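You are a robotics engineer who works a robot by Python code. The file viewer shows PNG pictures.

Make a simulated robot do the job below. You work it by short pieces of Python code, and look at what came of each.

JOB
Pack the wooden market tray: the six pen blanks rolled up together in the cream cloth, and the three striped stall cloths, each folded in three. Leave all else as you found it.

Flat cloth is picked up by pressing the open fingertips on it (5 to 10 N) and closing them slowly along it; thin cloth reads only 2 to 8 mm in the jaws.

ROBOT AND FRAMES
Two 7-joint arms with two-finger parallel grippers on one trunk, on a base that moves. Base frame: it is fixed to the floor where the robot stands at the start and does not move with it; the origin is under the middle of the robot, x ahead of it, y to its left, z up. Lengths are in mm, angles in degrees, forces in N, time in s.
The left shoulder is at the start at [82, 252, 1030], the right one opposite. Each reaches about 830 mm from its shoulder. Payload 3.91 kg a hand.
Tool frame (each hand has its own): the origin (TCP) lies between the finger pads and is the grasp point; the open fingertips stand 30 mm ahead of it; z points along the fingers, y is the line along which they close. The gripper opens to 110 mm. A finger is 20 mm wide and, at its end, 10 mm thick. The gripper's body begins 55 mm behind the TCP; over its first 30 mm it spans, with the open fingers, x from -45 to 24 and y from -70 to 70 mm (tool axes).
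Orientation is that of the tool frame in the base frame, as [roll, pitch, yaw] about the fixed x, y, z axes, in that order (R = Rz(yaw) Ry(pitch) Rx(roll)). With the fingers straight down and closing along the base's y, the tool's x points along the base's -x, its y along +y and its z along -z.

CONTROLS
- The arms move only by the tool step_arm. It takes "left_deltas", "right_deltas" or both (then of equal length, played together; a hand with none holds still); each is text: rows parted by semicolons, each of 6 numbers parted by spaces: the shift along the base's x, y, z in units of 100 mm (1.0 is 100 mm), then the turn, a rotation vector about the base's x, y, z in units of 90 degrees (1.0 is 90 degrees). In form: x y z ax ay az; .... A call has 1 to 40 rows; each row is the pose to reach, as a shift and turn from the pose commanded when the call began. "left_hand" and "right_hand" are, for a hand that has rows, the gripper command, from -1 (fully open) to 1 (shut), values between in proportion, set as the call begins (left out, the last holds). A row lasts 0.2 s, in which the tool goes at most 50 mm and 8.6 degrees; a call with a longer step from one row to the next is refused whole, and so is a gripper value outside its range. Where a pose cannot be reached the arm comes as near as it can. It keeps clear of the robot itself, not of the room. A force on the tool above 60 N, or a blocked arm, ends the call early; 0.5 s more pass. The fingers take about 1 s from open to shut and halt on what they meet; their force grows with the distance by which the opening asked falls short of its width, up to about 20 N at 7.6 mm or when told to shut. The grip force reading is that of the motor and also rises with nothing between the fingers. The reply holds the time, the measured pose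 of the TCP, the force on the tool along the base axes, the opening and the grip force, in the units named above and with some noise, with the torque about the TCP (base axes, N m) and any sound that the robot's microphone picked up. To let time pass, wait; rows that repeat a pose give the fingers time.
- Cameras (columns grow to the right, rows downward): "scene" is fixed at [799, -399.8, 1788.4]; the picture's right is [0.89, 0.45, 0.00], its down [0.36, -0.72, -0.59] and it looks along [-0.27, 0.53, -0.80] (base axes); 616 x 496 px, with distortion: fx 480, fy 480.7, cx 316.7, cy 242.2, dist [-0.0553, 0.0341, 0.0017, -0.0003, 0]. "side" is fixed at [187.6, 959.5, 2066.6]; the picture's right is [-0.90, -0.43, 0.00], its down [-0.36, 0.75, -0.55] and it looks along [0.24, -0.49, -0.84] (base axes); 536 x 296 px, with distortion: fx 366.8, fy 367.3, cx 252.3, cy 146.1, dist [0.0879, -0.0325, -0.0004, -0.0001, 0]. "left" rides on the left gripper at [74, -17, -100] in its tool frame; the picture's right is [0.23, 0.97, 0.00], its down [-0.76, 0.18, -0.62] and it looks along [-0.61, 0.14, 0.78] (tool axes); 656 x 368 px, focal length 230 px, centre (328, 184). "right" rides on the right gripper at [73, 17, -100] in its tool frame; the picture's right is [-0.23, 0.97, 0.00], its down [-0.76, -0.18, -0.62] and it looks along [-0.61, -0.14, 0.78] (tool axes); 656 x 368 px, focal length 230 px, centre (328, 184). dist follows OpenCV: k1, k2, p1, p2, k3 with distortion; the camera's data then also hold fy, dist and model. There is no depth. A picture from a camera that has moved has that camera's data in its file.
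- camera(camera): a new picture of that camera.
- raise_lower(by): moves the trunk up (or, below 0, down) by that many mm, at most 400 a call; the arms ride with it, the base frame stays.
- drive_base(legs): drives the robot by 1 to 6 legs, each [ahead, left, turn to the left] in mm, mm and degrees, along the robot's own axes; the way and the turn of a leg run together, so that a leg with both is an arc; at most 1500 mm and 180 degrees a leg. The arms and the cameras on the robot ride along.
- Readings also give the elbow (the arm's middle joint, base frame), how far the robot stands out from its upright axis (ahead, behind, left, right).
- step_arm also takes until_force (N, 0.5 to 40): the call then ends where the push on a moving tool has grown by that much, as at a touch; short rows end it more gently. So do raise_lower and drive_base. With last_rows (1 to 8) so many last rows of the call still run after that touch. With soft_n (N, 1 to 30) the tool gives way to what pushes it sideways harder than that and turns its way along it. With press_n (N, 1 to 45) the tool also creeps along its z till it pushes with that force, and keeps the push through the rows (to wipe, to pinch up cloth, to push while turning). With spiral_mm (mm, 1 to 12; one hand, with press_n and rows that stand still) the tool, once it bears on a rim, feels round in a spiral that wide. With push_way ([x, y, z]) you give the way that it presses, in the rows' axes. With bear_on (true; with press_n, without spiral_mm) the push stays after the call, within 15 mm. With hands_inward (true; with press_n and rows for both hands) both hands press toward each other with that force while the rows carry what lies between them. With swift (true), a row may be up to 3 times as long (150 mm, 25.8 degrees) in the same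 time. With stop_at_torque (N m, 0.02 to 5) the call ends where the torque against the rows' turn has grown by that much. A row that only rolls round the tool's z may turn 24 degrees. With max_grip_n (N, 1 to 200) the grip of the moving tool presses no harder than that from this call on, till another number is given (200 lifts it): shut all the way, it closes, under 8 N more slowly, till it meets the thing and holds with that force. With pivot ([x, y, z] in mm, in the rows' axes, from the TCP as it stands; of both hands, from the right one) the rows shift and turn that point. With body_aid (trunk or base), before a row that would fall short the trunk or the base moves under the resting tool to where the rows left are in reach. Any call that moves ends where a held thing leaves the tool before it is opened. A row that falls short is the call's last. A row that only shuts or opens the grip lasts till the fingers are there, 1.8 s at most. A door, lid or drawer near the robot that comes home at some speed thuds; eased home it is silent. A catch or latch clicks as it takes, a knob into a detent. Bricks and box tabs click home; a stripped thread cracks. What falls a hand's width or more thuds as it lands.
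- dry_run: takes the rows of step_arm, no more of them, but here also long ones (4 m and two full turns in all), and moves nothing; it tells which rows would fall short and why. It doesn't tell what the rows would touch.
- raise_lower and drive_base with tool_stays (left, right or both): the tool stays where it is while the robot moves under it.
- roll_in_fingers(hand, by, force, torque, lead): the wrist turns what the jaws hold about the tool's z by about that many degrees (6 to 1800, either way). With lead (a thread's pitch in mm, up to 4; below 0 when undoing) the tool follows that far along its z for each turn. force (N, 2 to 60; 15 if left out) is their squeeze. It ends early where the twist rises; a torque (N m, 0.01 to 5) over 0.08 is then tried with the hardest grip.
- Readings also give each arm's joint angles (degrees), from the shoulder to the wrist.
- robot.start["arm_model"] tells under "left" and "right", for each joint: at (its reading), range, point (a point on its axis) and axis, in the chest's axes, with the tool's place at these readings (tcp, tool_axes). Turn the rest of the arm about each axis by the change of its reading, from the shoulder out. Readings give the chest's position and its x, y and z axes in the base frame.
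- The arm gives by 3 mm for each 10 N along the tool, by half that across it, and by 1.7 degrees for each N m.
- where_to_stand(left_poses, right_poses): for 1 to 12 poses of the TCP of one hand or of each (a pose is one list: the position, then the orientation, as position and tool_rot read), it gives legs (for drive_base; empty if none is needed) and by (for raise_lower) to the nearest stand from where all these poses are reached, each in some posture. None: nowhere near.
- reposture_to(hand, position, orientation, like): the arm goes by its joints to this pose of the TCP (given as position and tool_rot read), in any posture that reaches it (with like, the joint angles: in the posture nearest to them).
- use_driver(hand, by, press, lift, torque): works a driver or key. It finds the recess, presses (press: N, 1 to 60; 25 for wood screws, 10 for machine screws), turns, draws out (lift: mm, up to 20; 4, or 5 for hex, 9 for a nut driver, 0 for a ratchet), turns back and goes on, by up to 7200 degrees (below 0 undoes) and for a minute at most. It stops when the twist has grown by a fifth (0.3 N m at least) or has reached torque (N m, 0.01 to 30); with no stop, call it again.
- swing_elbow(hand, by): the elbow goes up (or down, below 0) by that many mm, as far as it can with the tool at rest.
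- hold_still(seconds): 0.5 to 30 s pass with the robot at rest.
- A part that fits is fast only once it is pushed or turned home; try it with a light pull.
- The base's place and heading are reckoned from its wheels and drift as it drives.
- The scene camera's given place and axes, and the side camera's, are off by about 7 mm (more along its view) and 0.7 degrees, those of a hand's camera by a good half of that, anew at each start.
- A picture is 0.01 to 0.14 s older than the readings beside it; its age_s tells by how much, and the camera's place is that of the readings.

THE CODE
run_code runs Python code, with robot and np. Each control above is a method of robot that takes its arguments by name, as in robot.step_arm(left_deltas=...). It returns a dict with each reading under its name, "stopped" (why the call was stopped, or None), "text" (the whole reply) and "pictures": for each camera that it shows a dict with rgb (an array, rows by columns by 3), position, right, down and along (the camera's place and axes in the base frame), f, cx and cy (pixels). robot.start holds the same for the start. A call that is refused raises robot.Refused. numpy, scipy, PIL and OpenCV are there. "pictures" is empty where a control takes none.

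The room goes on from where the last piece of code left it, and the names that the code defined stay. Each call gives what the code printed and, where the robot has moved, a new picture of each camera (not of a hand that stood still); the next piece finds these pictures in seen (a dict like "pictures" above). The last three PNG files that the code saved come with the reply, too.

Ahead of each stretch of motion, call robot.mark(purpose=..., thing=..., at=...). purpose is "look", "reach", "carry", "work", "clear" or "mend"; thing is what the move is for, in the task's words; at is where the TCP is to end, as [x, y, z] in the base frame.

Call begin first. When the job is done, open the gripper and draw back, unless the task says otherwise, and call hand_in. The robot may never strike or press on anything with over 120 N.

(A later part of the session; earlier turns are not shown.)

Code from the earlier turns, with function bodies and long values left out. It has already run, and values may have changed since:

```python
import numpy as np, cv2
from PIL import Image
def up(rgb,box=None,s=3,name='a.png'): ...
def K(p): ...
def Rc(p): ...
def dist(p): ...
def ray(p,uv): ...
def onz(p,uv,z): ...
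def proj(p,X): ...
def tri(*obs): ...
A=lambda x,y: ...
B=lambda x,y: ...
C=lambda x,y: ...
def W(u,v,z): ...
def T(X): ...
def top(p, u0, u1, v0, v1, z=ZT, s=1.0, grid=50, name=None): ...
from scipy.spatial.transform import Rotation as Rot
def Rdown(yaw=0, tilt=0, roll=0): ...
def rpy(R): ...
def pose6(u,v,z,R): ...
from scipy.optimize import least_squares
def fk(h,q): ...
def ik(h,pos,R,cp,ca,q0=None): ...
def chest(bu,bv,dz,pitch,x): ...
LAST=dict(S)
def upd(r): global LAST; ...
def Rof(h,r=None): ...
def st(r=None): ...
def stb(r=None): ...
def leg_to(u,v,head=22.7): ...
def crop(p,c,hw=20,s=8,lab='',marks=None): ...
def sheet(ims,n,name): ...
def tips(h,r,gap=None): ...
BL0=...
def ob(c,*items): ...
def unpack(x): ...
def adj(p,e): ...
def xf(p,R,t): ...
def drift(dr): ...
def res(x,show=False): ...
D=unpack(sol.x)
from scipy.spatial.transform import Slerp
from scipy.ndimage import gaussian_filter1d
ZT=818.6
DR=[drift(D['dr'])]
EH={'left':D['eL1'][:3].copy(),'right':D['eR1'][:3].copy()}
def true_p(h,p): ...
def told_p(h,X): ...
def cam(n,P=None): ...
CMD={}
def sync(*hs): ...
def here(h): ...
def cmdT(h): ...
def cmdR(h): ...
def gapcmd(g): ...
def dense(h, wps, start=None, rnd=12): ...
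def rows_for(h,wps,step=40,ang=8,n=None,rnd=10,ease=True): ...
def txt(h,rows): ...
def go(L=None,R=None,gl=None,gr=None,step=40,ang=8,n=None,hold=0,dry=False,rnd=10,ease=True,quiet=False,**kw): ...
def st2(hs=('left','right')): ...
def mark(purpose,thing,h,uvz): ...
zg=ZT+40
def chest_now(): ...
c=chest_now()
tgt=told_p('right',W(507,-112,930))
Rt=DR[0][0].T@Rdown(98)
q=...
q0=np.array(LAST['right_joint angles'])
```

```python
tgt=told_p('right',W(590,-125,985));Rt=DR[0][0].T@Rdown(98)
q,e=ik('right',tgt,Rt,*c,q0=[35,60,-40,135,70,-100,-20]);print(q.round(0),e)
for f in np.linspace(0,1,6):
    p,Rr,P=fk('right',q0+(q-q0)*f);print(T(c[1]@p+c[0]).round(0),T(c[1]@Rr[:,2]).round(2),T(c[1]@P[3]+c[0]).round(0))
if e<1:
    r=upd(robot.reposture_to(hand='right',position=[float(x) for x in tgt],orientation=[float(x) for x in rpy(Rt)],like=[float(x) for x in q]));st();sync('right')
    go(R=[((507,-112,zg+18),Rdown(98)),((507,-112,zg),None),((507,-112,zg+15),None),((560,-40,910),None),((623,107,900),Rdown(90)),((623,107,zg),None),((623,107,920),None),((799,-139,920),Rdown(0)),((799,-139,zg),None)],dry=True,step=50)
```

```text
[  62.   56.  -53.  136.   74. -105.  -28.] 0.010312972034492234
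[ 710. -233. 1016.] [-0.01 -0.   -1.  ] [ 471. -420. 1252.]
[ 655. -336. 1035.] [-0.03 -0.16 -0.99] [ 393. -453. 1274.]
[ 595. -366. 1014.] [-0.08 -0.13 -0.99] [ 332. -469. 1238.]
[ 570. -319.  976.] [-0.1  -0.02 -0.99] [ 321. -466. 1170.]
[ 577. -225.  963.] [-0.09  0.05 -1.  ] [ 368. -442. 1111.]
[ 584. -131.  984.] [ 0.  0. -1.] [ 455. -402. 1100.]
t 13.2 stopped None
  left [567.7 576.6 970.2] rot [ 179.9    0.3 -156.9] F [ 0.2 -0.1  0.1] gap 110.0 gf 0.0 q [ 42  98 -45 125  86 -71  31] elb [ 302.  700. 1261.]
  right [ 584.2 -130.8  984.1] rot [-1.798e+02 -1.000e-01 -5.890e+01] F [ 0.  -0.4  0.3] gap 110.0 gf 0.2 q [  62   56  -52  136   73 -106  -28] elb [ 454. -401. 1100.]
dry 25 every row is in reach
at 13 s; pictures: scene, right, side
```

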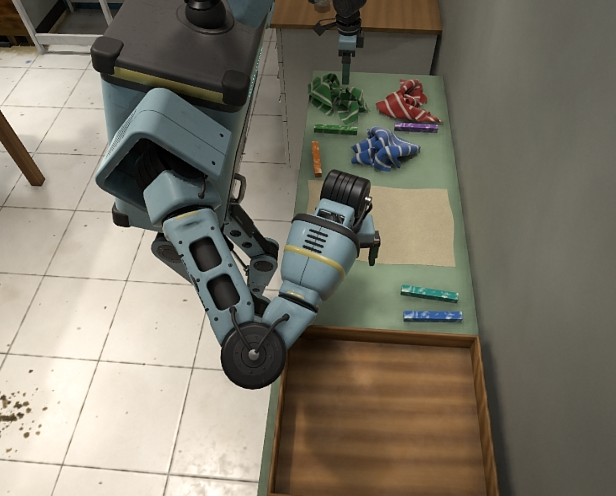

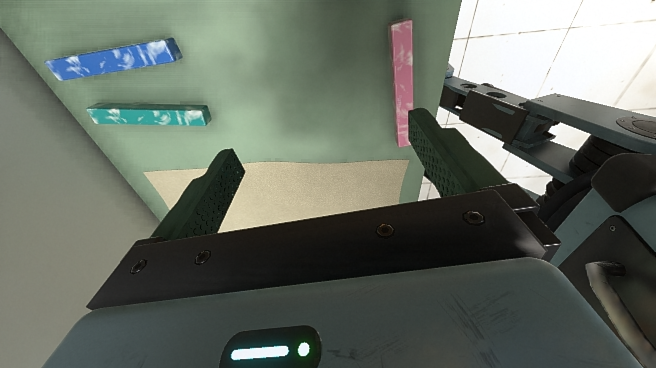

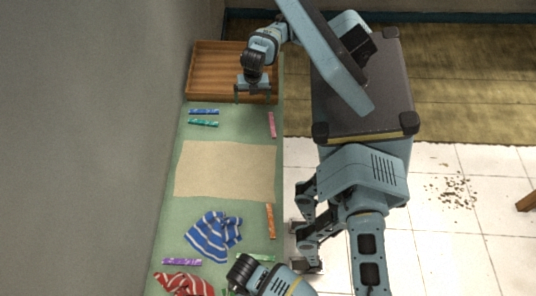

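```python
BL={k:D[k].copy() for k in BL0}
def box(b,z0=None,L=129.5,w=18):
    u,v,y=b[:3];y=np.radians(y);z0=ZT if z0 is None else z0
    return np.array([W(u+e*L/2*np.cos(y)-s*w/2*np.sin(y),v+e*L/2*np.sin(y)+s*w/2*np.cos(y),z0+t*w) for t in(1,0) for e,s in((-1,-1),(-1,1),(1,1),(1,-1))])
def overlay(p,boxes,s=2,box_=None,pts=None):
    im=cv2.resize(p['rgb'],None,fx=s,fy=s,interpolation=cv2.INTER_CUBIC)
    for bx in boxes:
        if ((bx-p['position'])@p['along']).min()<20: continue
        m=(proj(p,bx)*s-.5).round().astype(np.int32);cv2.polylines(im,[m[:4]],True,(255,255,0),1)
    if pts is not None:
        for m in (proj(p,pts)*s-.5).round().astype(int): cv2.drawMarker(im,tuple(int(x) for x in m),(255,0,255),cv2.MARKER_CROSS,9,1)
    if box_: im=im[box_[1]*s:box_[3]*s,box_[0]*s:box_[2]*s]
    return im
def save(im,n): Image.fromarray(im).save(n)
save(overlay(cam('right'),[box(b) for b in BL.values()],2,(0,0,656,220)),'a.png')
mark('reach','green and pink pen blanks','left',(552,441,876))
go(L=[((556,470,945),Rdown(-1)),((552,441,905),None),((552,441,876),None)],R=[((540,-117,915),Rdown(98.4)),((510,-112,880),None)],gl=42,gr=42)
save(np.vstack([overlay(cam(h),[box(b) for b in BL.values()],2,(0,0,656,240)) for h in('left','right')]),'b.png') if False else None
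```

```text
t 14.9 stopped None ["left joints allow a turn about the tool's z of: [230.0, -140.0]", "right joints allow a turn about the tool's z of: [210.0, -160.0]"]
  left [551.7 440.8 875.9] F [0.3 0.2 0.3] gap 41.6 gf 0.1 q [ 39  73 -52 134  59 -82  56]
  right [ 509.8 -112.1  879.4] F [-0.2 -0.1  0.2] gap 41.8 gf 0.1 q [ 48  60 -68 142  51 -93 -23]
at 15 s; pictures: scene, right, left, side, a.png
```

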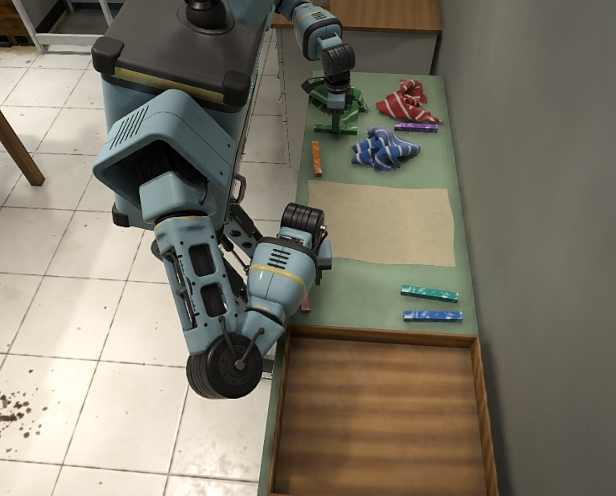

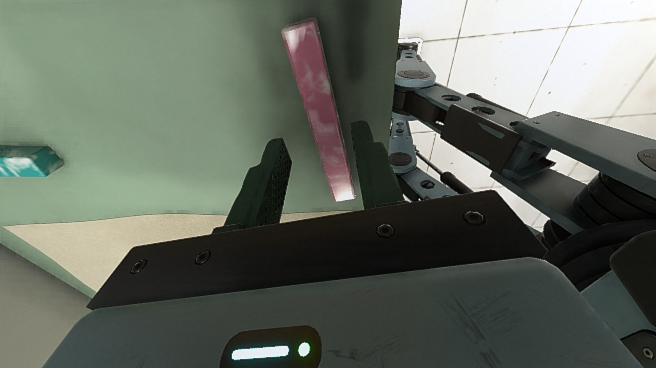

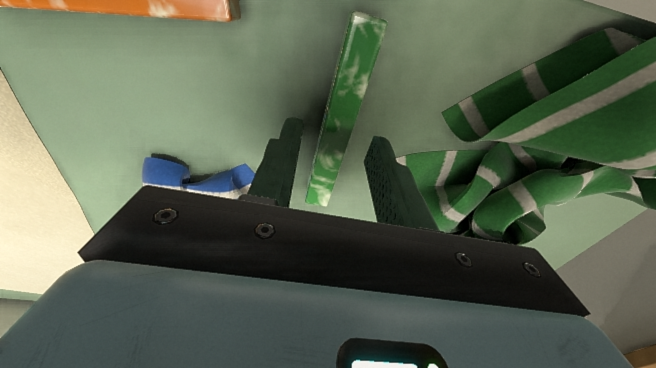

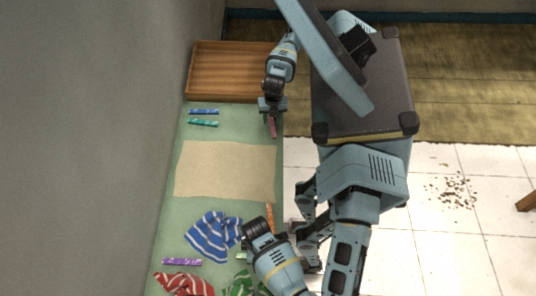

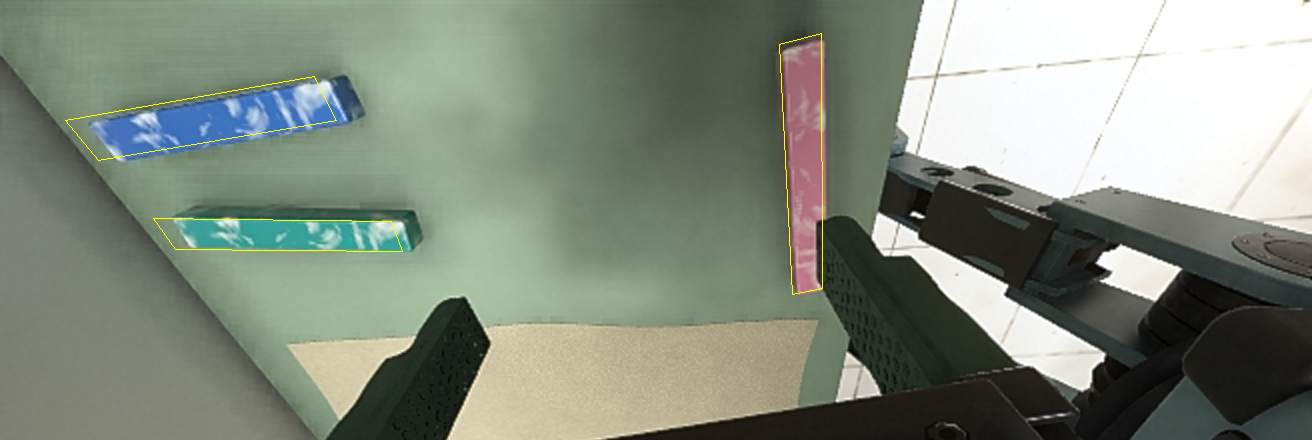

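```python
save(np.vstack([overlay(cam(h),[box(b) for b in BL.values()],2,(0,0,656,240),pts=[true_p(h,x) for x in tips(h,LAST)]) for h in('left','right')]),'b.png')
```

```text
at 15 s; pictures: b.png
```

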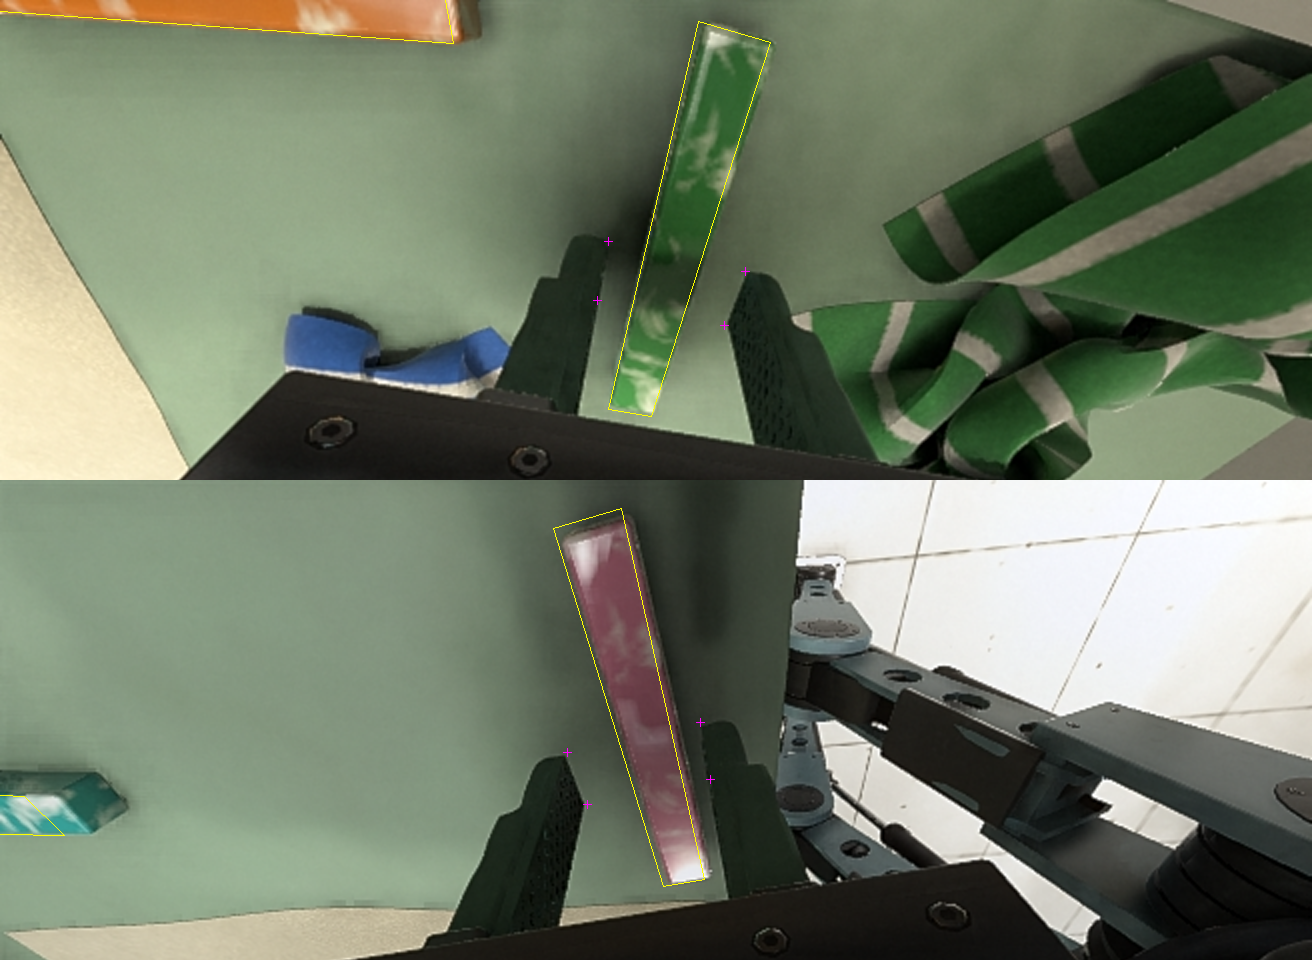

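```python
def fitblank(p,uvs,b0,z0=None,freez=True):
    z0=ZT if z0 is None else z0
    def f(x):
        m=proj(p,box(x[:3],z0+x[3])[:4])-.5
        return np.r_[np.concatenate([m[np.argmin(np.linalg.norm(m0-uv,axis=1))]-uv for uv in np.array(uvs,float)]),x[3]*(0.02 if freez else 10)]
    m0=proj(p,box(b0,z0)[:4])-.5
    s=least_squares(f,np.r_[b0[:3],0.]);return s.x.round(1),np.abs(s.fun).max().round(1)
print(fitblank(cam('right'),[(281.3,30),(314,21.5),(335.3,200.3),(353.8,197.8)],BL['pink']))
print(fitblank(cam('left'),[(353,12.5),(386,21.5),(305.5,203.5),(326,207)],BL['green']))
ims=[crop(seen['right'],(298,28),22,8),crop(seen['right'],(345,195),22,8),crop(seen['left'],(368,20),22,8),crop(seen['left'],(316,200),22,8)];sheet(ims,4,'a.png')
```

```text
(array([ 505.4, -108.6,   99.1,   -5.6]), np.float64(1.0))
(array([552.5, 442.3,  -1.5,  -2. ]), np.float64(1.1))
at 15 s; pictures: a.png
```

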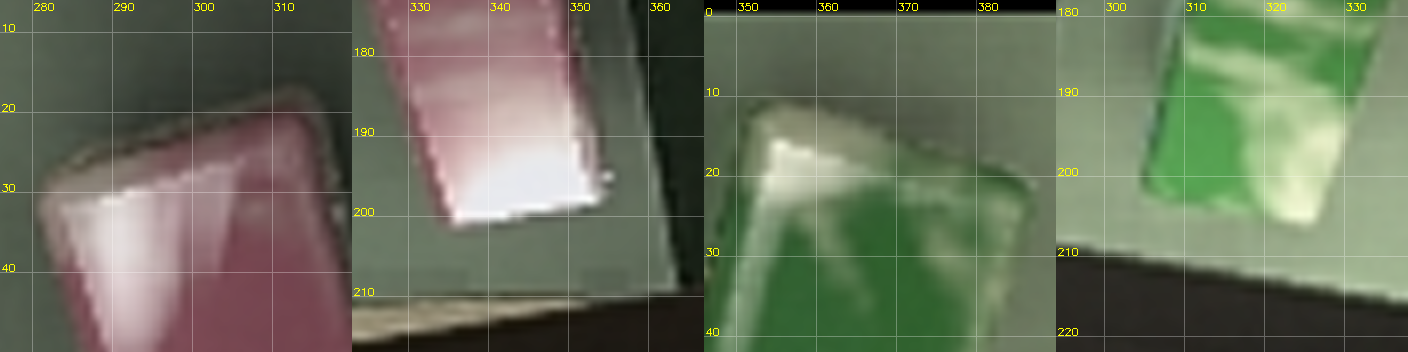

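```python
mark('reach','green pen blank','left',(552,442,850))
r=go(L=[((552.5,442,843),Rdown(-1.4))],step=5,ease=False,until_force=2.5)
```

```text
t 16.9 stopped stopped in row 7 (left hand): the force on the tool changed by as much as was asked; the commanded pose now lies on the row's line, as far along as the tool got ["left joints allow a turn about the tool's z of: [230.0, -150.0]", "stopped in row 7 (left hand): the force on the tool changed by as much as was asked; the commanded pose now lies on the row's line, as far along as the tool got"]
  left [551.7 441.  849. ] F [0.4 0.2 0.5] gap 41.6 gf 0.0 q [ 37  71 -54 131  56 -80  56]
at 17 s; pictures: scene, left, side
```

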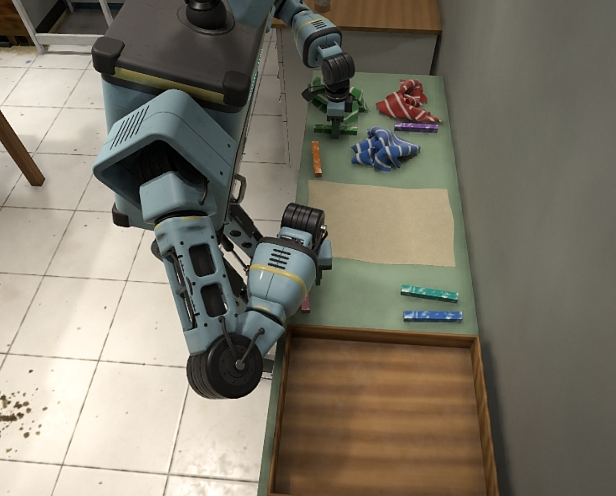

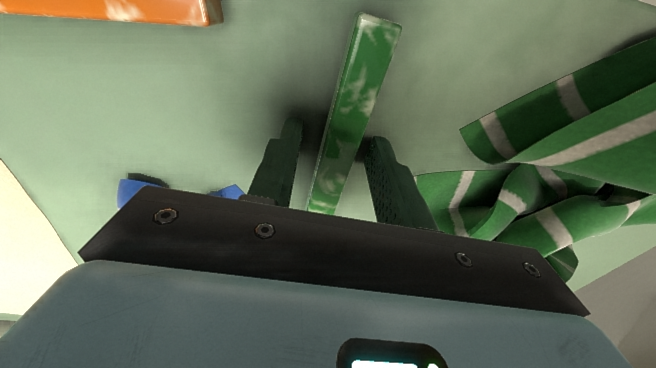

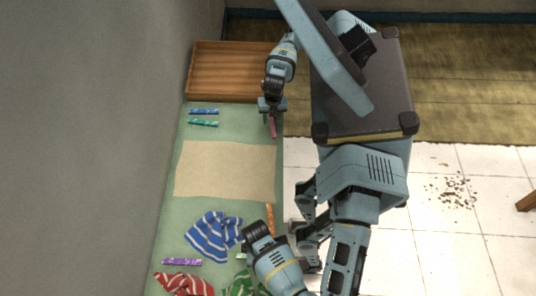

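```python
EH['right']+=W(1.9,-2.2,3.6)
mark('reach','green and pink pen blanks','right',(507.3,-112,ZT+39.5))
go(L=[((552.3,441.7,851),Rdown(-1.4))],R=[((507.3,-112,ZT+39.5),Rdown(98.8))],step=10)
go(L=[],R=[],gl=0,gr=0)
```

```text
t 18.0 stopped None ["left joints allow a turn about the tool's z of: [230.0, -150.0]", "right joints allow a turn about the tool's z of: [230.0, -160.0]"]
  left [552.9 442.1 850.3] F [-0.1  0.1 -0.1] gap 41.6 gf 0.0 q [ 37  72 -54 131  56 -79  55]
  right [ 507.2 -112.3  857.7] F [-0.2  0.1  0.2] gap 41.8 gf 0.0 q [ 46  59 -70 140  47 -90 -24]
t 18.8 stopped None ["left joints allow a turn about the tool's z of: [230.0, -150.0]", "right joints allow a turn about the tool's z of: [230.0, -160.0]"]
  left [552.9 442.1 850.2] F [-0.3  0.1  0.1] gap 18.3 gf 19.5 q [ 37  72 -54 131  56 -79  55]
  right [ 507.1 -112.2  857.8] F [-0.1  0.1  0.3] gap 18.3 gf 19.8 q [ 46  59 -70 140  47 -90 -24]
at 19 s; pictures: scene, right, left, side
```

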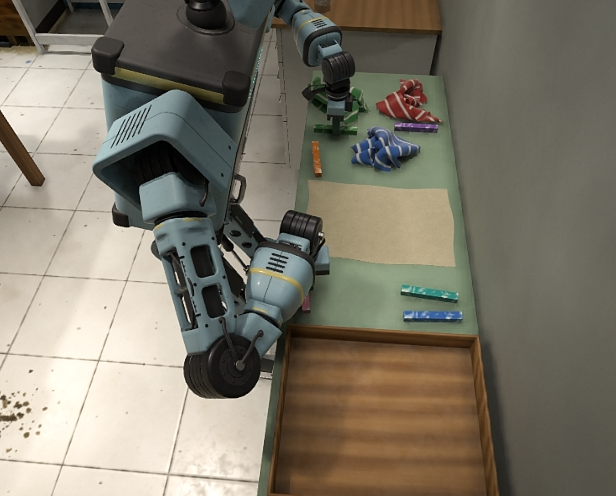

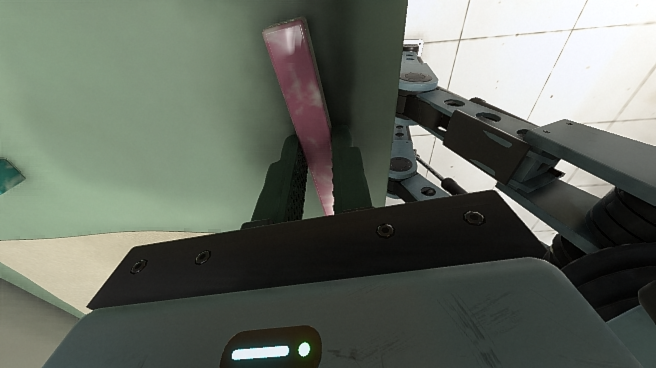

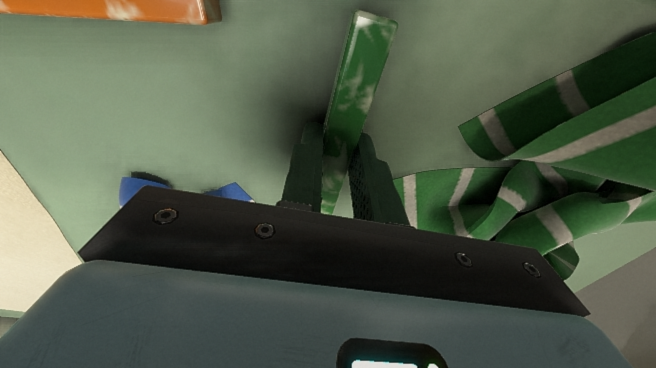

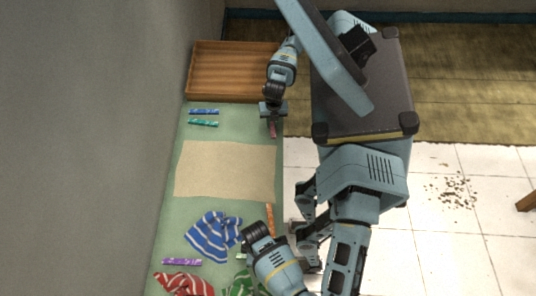

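```python
VS=106
mark('carry','green pen blank','left',(623,VS,852))
go(L=[((552,440,915),None),((560,300,925),Rdown(-50)),((623,VS+10,900),Rdown(-90)),((623,VS,875),None),((623,VS,852.5),None)],rnd=14)
print(LAST['left_wrist_force'])
```

```text
t 22.3 stopped None ["left joints allow a turn about the tool's z of: [180.0, -200.0]"]
  left [623.2 106.1 852.2] F [ 0.2  0.2 -0.3] gap 18.3 gf 20.4 q [ 72  12 -86 100  58 -92  -4]
[0.1, 0.3, -0.3]
at 22 s; pictures: scene, left, side
```

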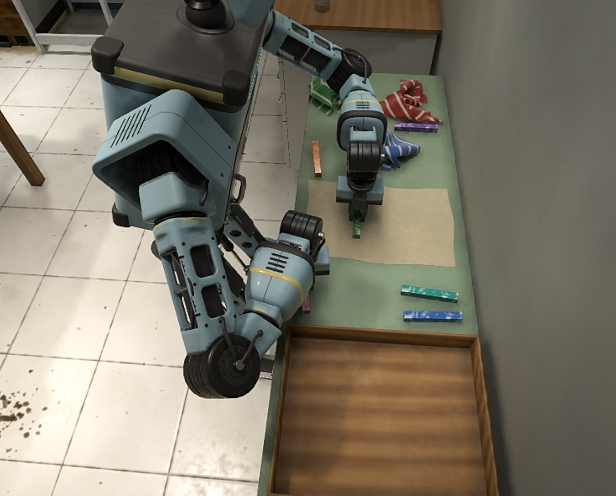

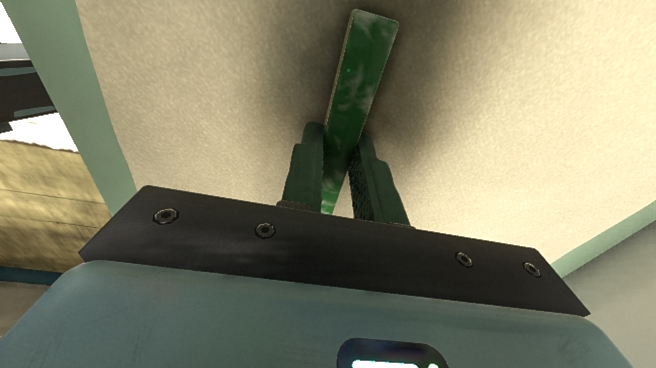

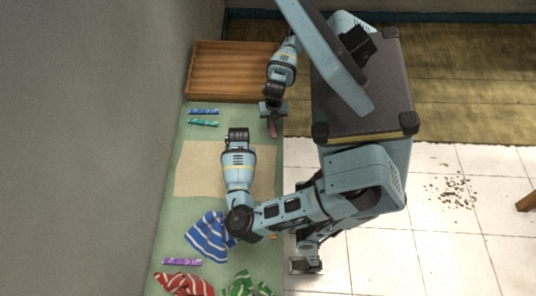

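```python
mark('clear','green pen blank','left',(623,VS,885))
go(L=[],gl=40,quiet=True)
mark('carry','pink pen blank','right',(602,VS,885))
go(L=[((623,VS,890),None),((570,230,905),Rdown(-85)),((506,309,880),Rdown(-81.5)),((504,311,874),None)],
   R=[((508,-112,876),None),((545,-70,900),Rdown(95)),((602,VS-10,900),Rdown(90)),((602,VS,884),None)],step=35)
BL['green']=np.array([623,VS,90.])
```

```text
t 25.2 stopped None ["left joints allow a turn about the tool's z of: [200.0, -190.0]", "right joints allow a turn about the tool's z of: [190.0, -180.0]"]
  left [504.2 311.2 873.8] F [0.1 0.3 0.4] gap 40.1 gf 0.1 q [ 63  53 -86 142  51 -91   6]
  right [602.3 105.9 883.5] F [-0.2 -0.3 -0.5] gap 18.1 gf 19.8 q [  68   16  -80  111   56 -100   -2]
at 25 s; pictures: scene, right, left, side
```

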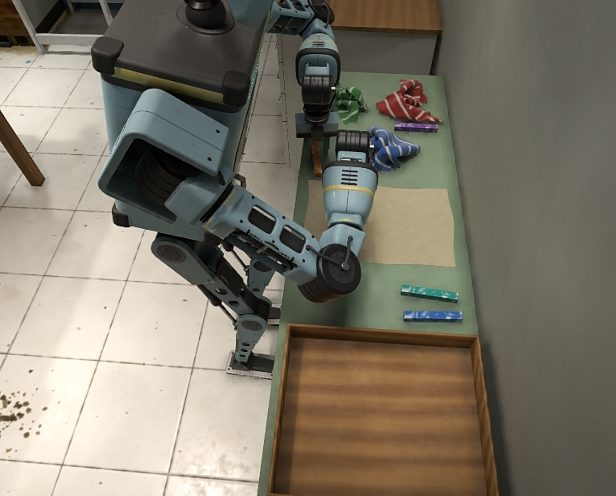

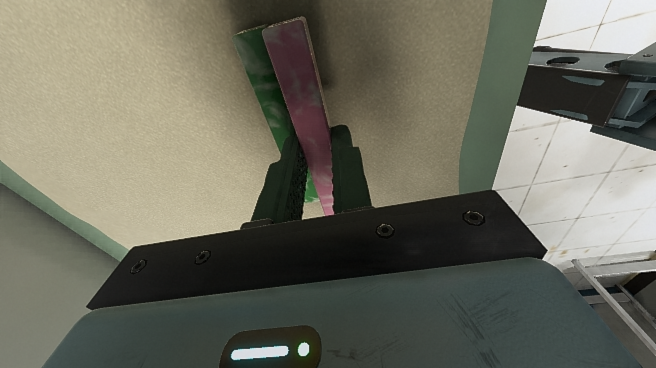

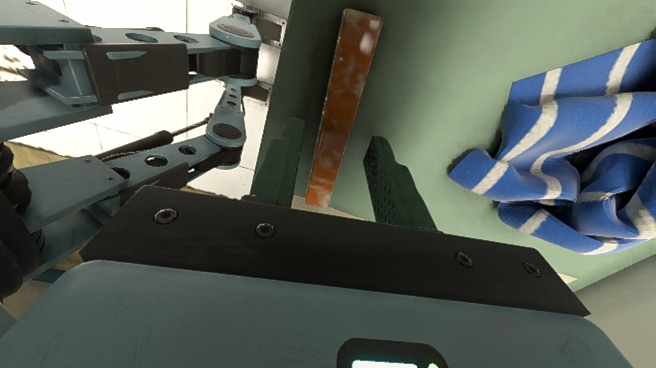

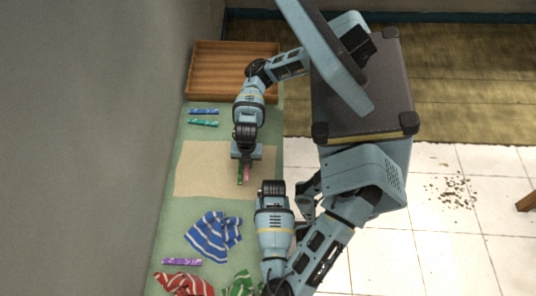

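```python
save(np.vstack([overlay(cam('left'),[box(BL['orange'])],2,(0,0,656,240)),overlay(cam('right'),[box(BL['green'],ZT+1.5)],2,(0,0,656,240))]),'b.png')
```

```text
at 25 s; pictures: b.png
```

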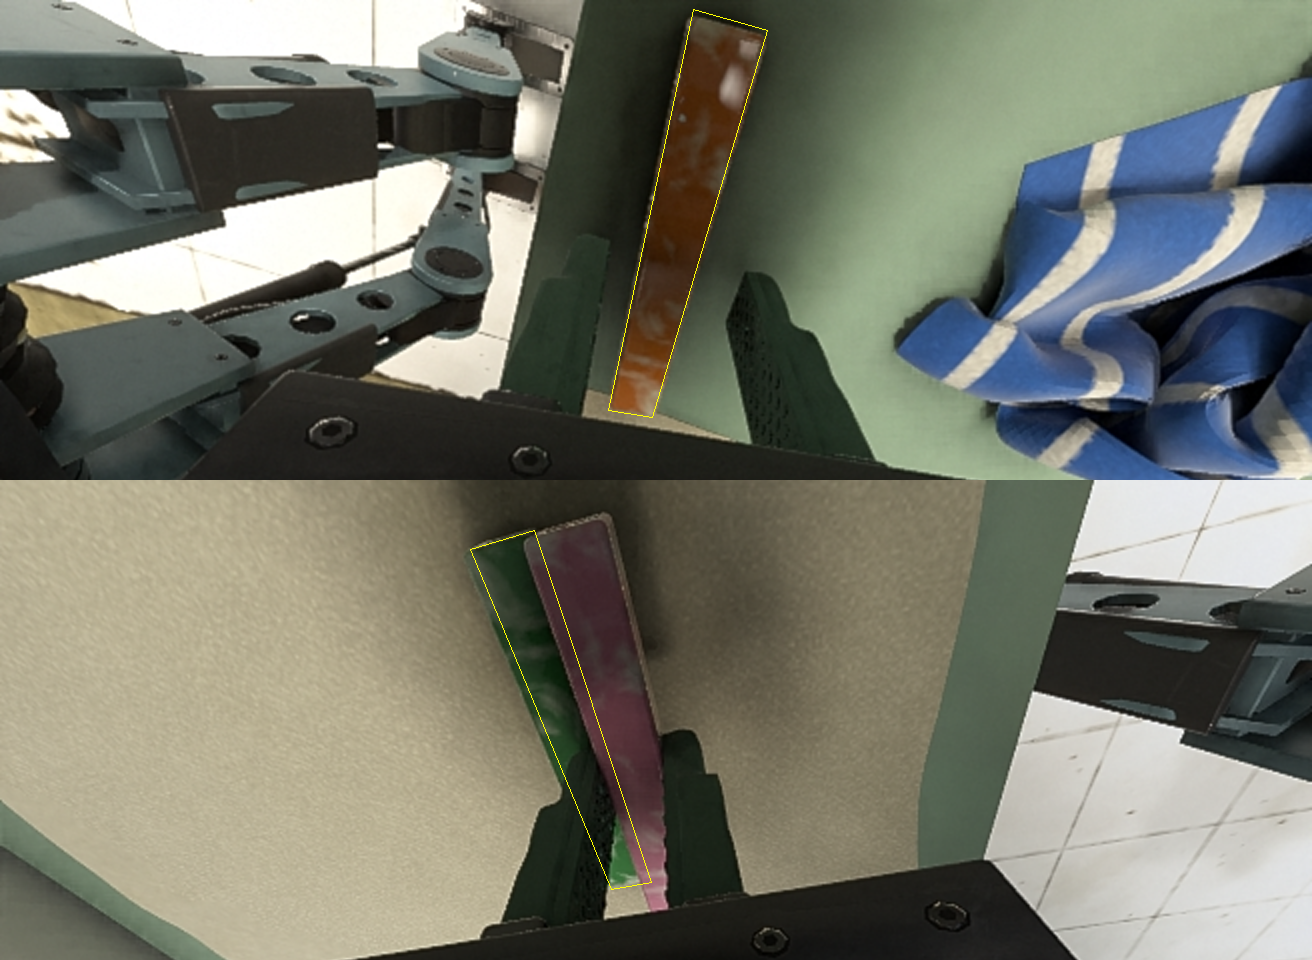

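```python
mark('carry','pink pen blank','right',(602.7,VS,870.5))
go(L=[((503.8,311.5,ZT+39.8),None)],R=[((602.7,VS,870.5),None)],step=8)
mark('clear','pink pen blank','right',(602.7,VS,870.5))
go(L=[],R=[],gl=0,gr=30)
```

```text
t 26.0 stopped None ["left joints allow a turn about the tool's z of: [200.0, -190.0]", "right joints allow a turn about the tool's z of: [190.0, -180.0]"]
  left [503.8 311.8 858.1] F [ 0.2  0.3 -0.1] gap 40.1 gf 0.0 q [ 62  53 -87 140  49 -90   5]
  right [602.8 105.1 870.1] F [-0.2 -0.2 -0.1] gap 18.1 gf 19.3 q [ 67  17 -81 109  54 -98  -3]
t 26.8 stopped None ["left joints allow a turn about the tool's z of: [200.0, -190.0]", "right joints allow a turn about the tool's z of: [190.0, -180.0]"]
  left [503.8 311.7 858.1] F [0.2 0.3 0.3] gap 18.3 gf 20.0 q [ 62  53 -87 140  49 -90   5]
  right [603.  105.1 870.2] F [-0.4 -0.2  0.4] gap 30.0 gf 0.0 q [ 67  17 -81 109  55 -98  -4]
at 27 s; pictures: scene, right, left, side
```

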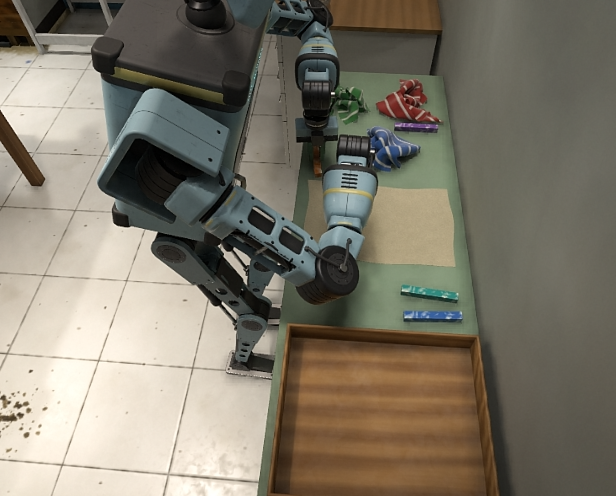

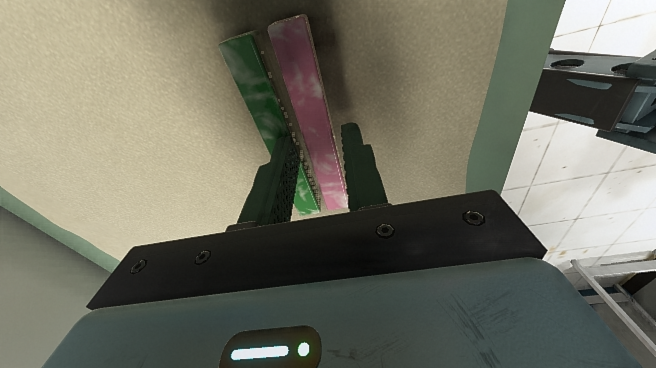

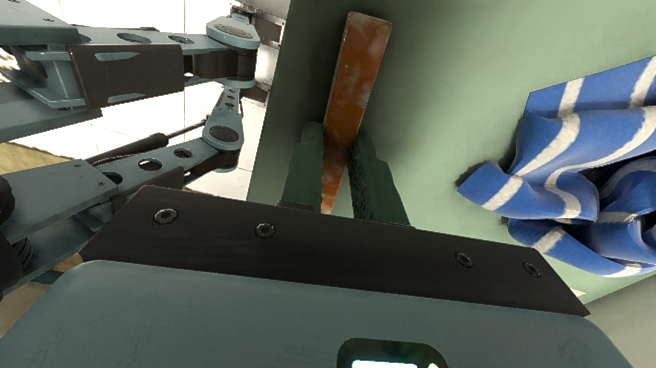

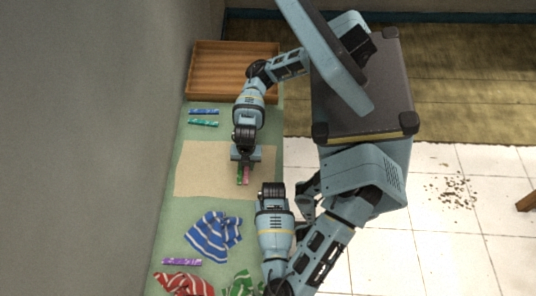

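```python
BL['pink']=np.array([602.7,VS,90.])
mark('carry','orange pen blank','left',(643.5,VS,872))
go(L=[((505,311,878),None),((560,250,900),Rdown(-86)),((643.5,VS+10,900),Rdown(-90)),((643.5,VS,884),None)],
   R=[((603,VS,895),None),((700,-40,910),Rdown(45)),((799,-138.7,900),Rdown(-1)),((799,-138.7,878),None)],gr=98)
```

```text
t 30.1 stopped None ["left joints allow a turn about the tool's z of: [170.0, -190.0]", "right joints allow a turn about the tool's z of: [190.0, -210.0]"]
  left [644.  106.7 883.8] F [-0.1  0.3 -0.1] gap 18.3 gf 20.1 q [ 75  12 -83 100  61 -95  -6]
  right [ 799.3 -139.   878.1] F [-0.  -0.1  0.4] gap 98.3 gf 0.1 q [ 66  34 -55  82  57 -94  38]
at 30 s; pictures: scene, right, left, side
```

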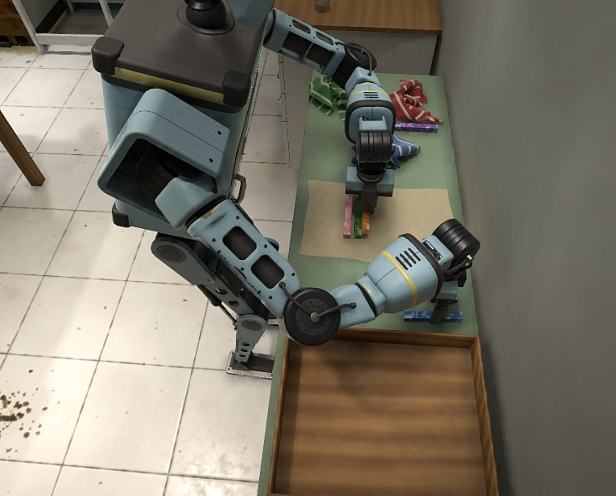

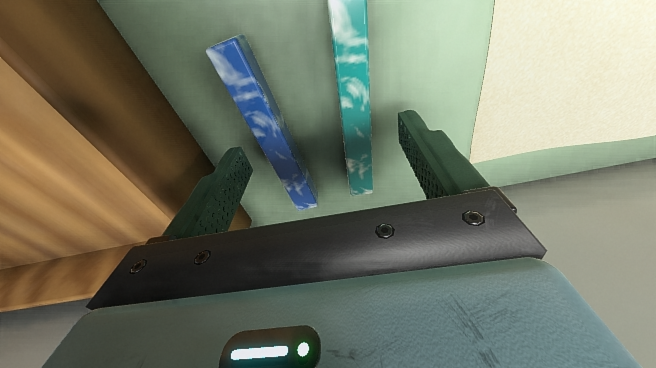

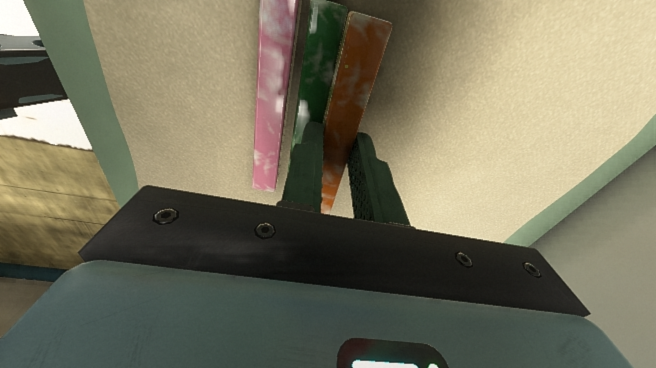

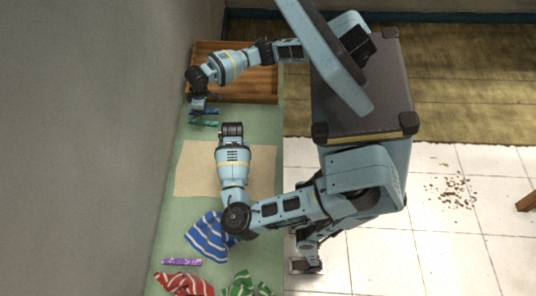

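```python
save(np.vstack([overlay(cam('left'),[box(BL[k],ZT+1.5) for k in('green','pink')],2,(0,0,656,240)),overlay(cam('right'),[box(BL[k]) for k in('teal','blue')],2,(0,0,656,240))]),'b.png')
```

```text
at 30 s; pictures: b.png
```

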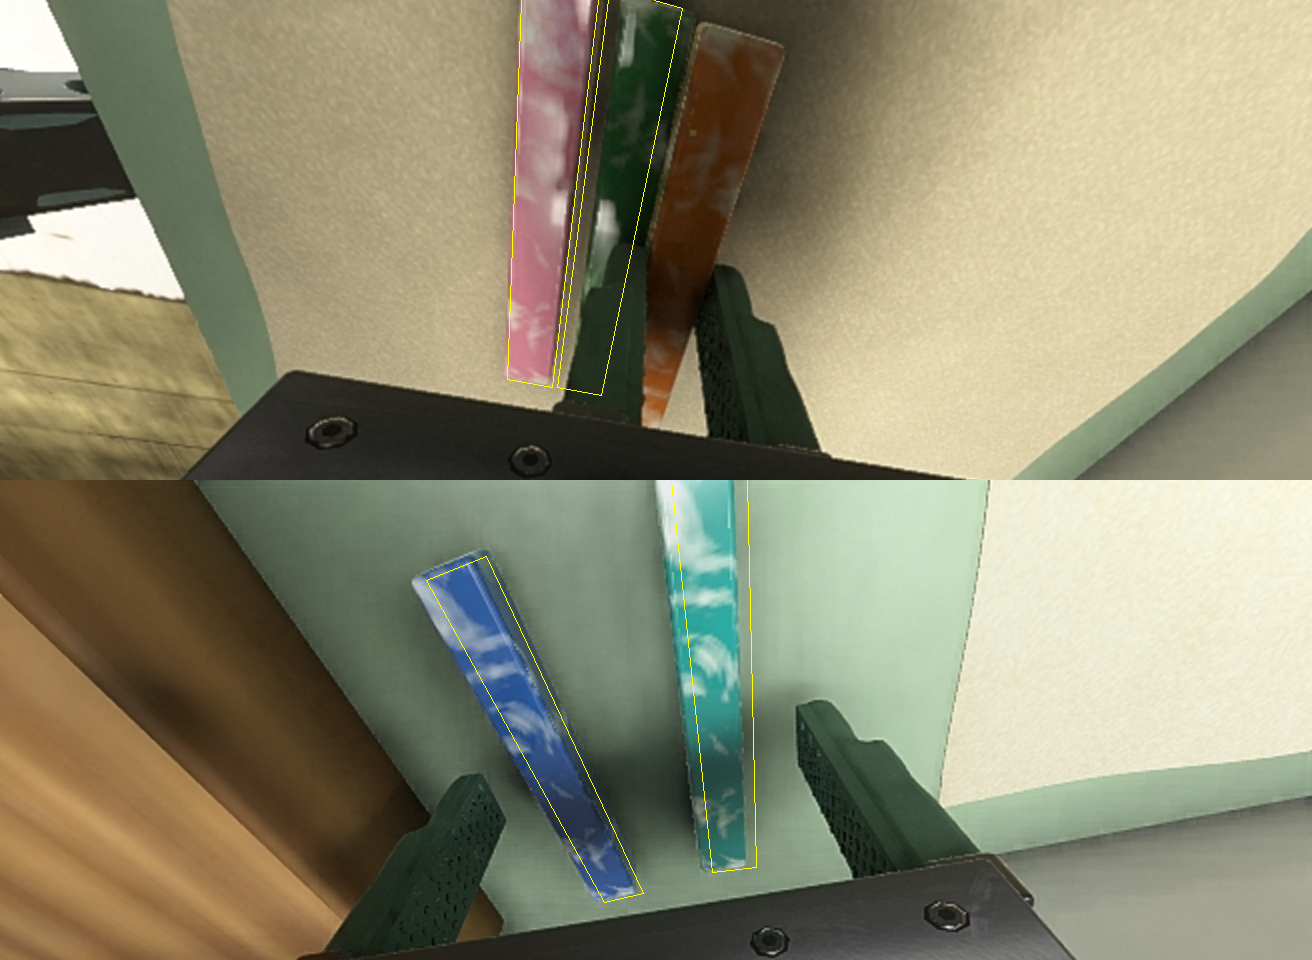

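```python
BL['green']=np.array([626,VS,90.])
mark('carry','orange pen blank','left',(646.3,VS,870.8))
go(L=[((646.3,VS,880),None),((646.3,VS,870.8),None)],R=[((798.5,-141.5,875),None),((798.5,-141.5,ZT+34),None)],step=9,rnd=2)
mark('reach','teal and blue pen blanks','right',(798.5,-141.5,ZT+34))
go(L=[],R=[],gl=27,gr=55,quiet=True)
go(R=[],gr=0)
```

```text
t 31.4 stopped None ["left joints allow a turn about the tool's z of: [170.0, -200.0]", "right joints allow a turn about the tool's z of: [190.0, -210.0]"]
  left [646.  106.2 870.9] F [-0.1  0.1 -0.1] gap 18.3 gf 19.9 q [ 74  12 -84  98  60 -93  -7]
  right [ 798.6 -141.6  852.3] F [-0.1 -0.1  0. ] gap 98.3 gf 0.1 q [ 64  34 -56  80  56 -91  36]
t 37.3 stopped None ["right joints allow a turn about the tool's z of: [190.0, -210.0]"]
  right [ 798.6 -141.8  852.2] F [0. 0. 0.] gap 37.0 gf 20.4 q [ 64  34 -56  80  56 -91  36]
at 38 s; pictures: scene, right, left, side
```

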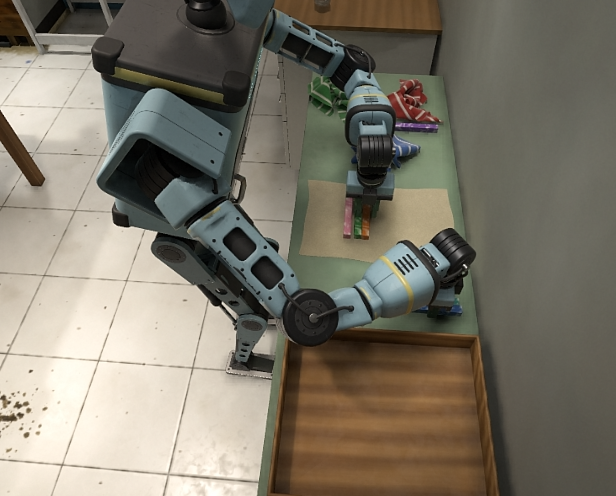

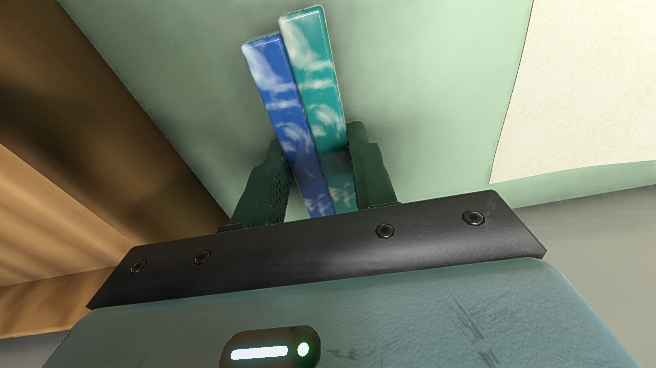

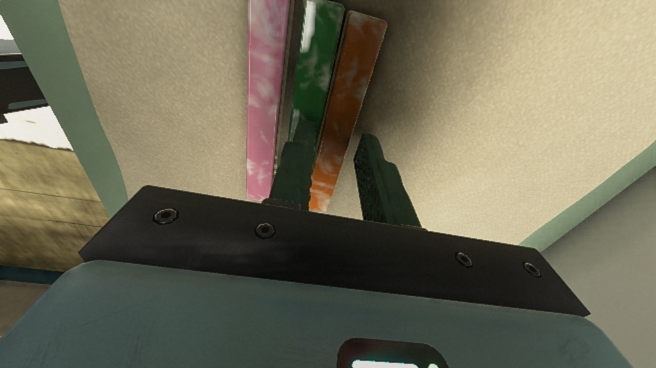

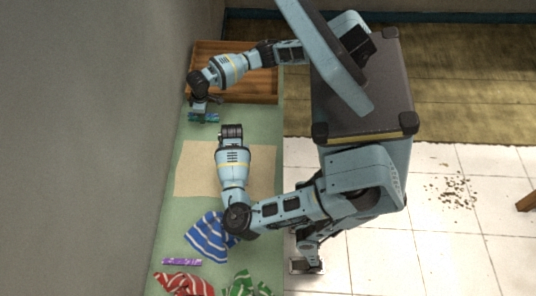

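```python
BL['orange']=np.array([645.8,VS,90.])
mark('carry','teal and blue pen blanks','right',(614.5,VS,875))
go(L=[((646,VS,915),None),((680,230,962),Rdown(-65)),((785,450,962),Rdown(-3)),((794,467.5,925),Rdown(0)),((794,467.5,880),None)],
   R=[((797,-141,900),None),((720,-90,915),Rdown(25)),((620,40,915),Rdown(85)),((614.5,VS,905),Rdown(90)),((614.5,VS,888),None)],gl=34)
```

```text
t 41.9 stopped None ["left joints allow a turn about the tool's z of: [200.0, -150.0]", "right joints allow a turn about the tool's z of: [190.0, -180.0]"]
  left [794.3 467.8 879.6] F [0.1 0.4 0.2] gap 34.2 gf 0.0 q [ 70  47 -62  80  67 -87  28]
  right [614.4 104.8 887.1] F [-0.2 -0.2 -0.8] gap 37.0 gf 20.1 q [ 71  17 -82 109  58 -98  -3]
at 42 s; pictures: scene, right, left, side
```

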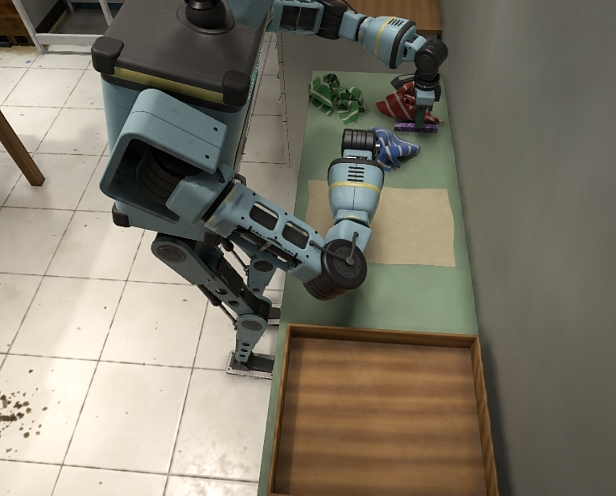

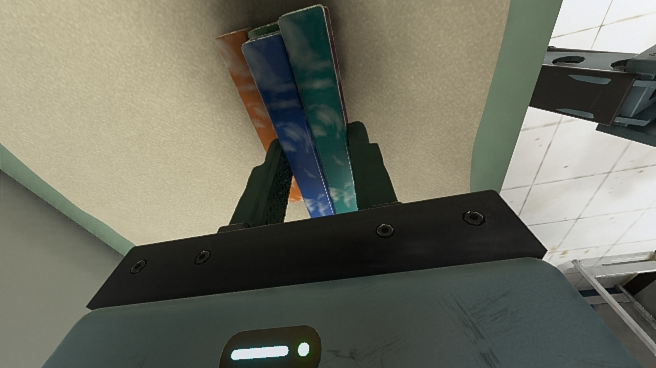

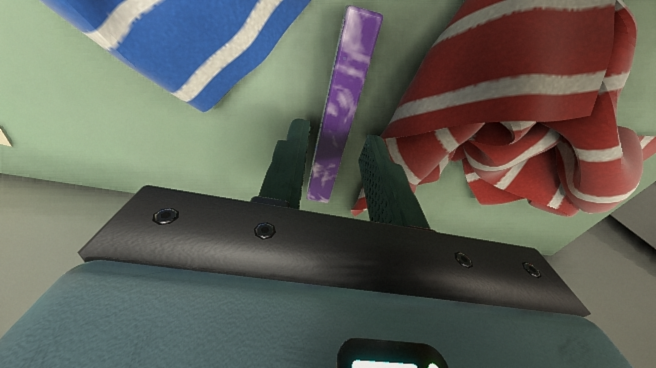

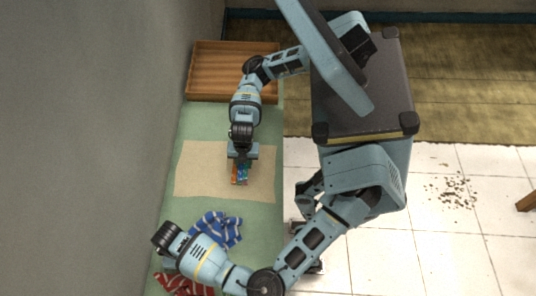

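```python
save(np.vstack([overlay(cam('left'),[box(BL['purple'])],2,(0,0,656,240)),overlay(cam('right'),[box(BL[k],ZT+1.5) for k in('green','pink','orange')],2,(0,0,656,240))]),'b.png')
```

```text
at 42 s; pictures: b.png
```

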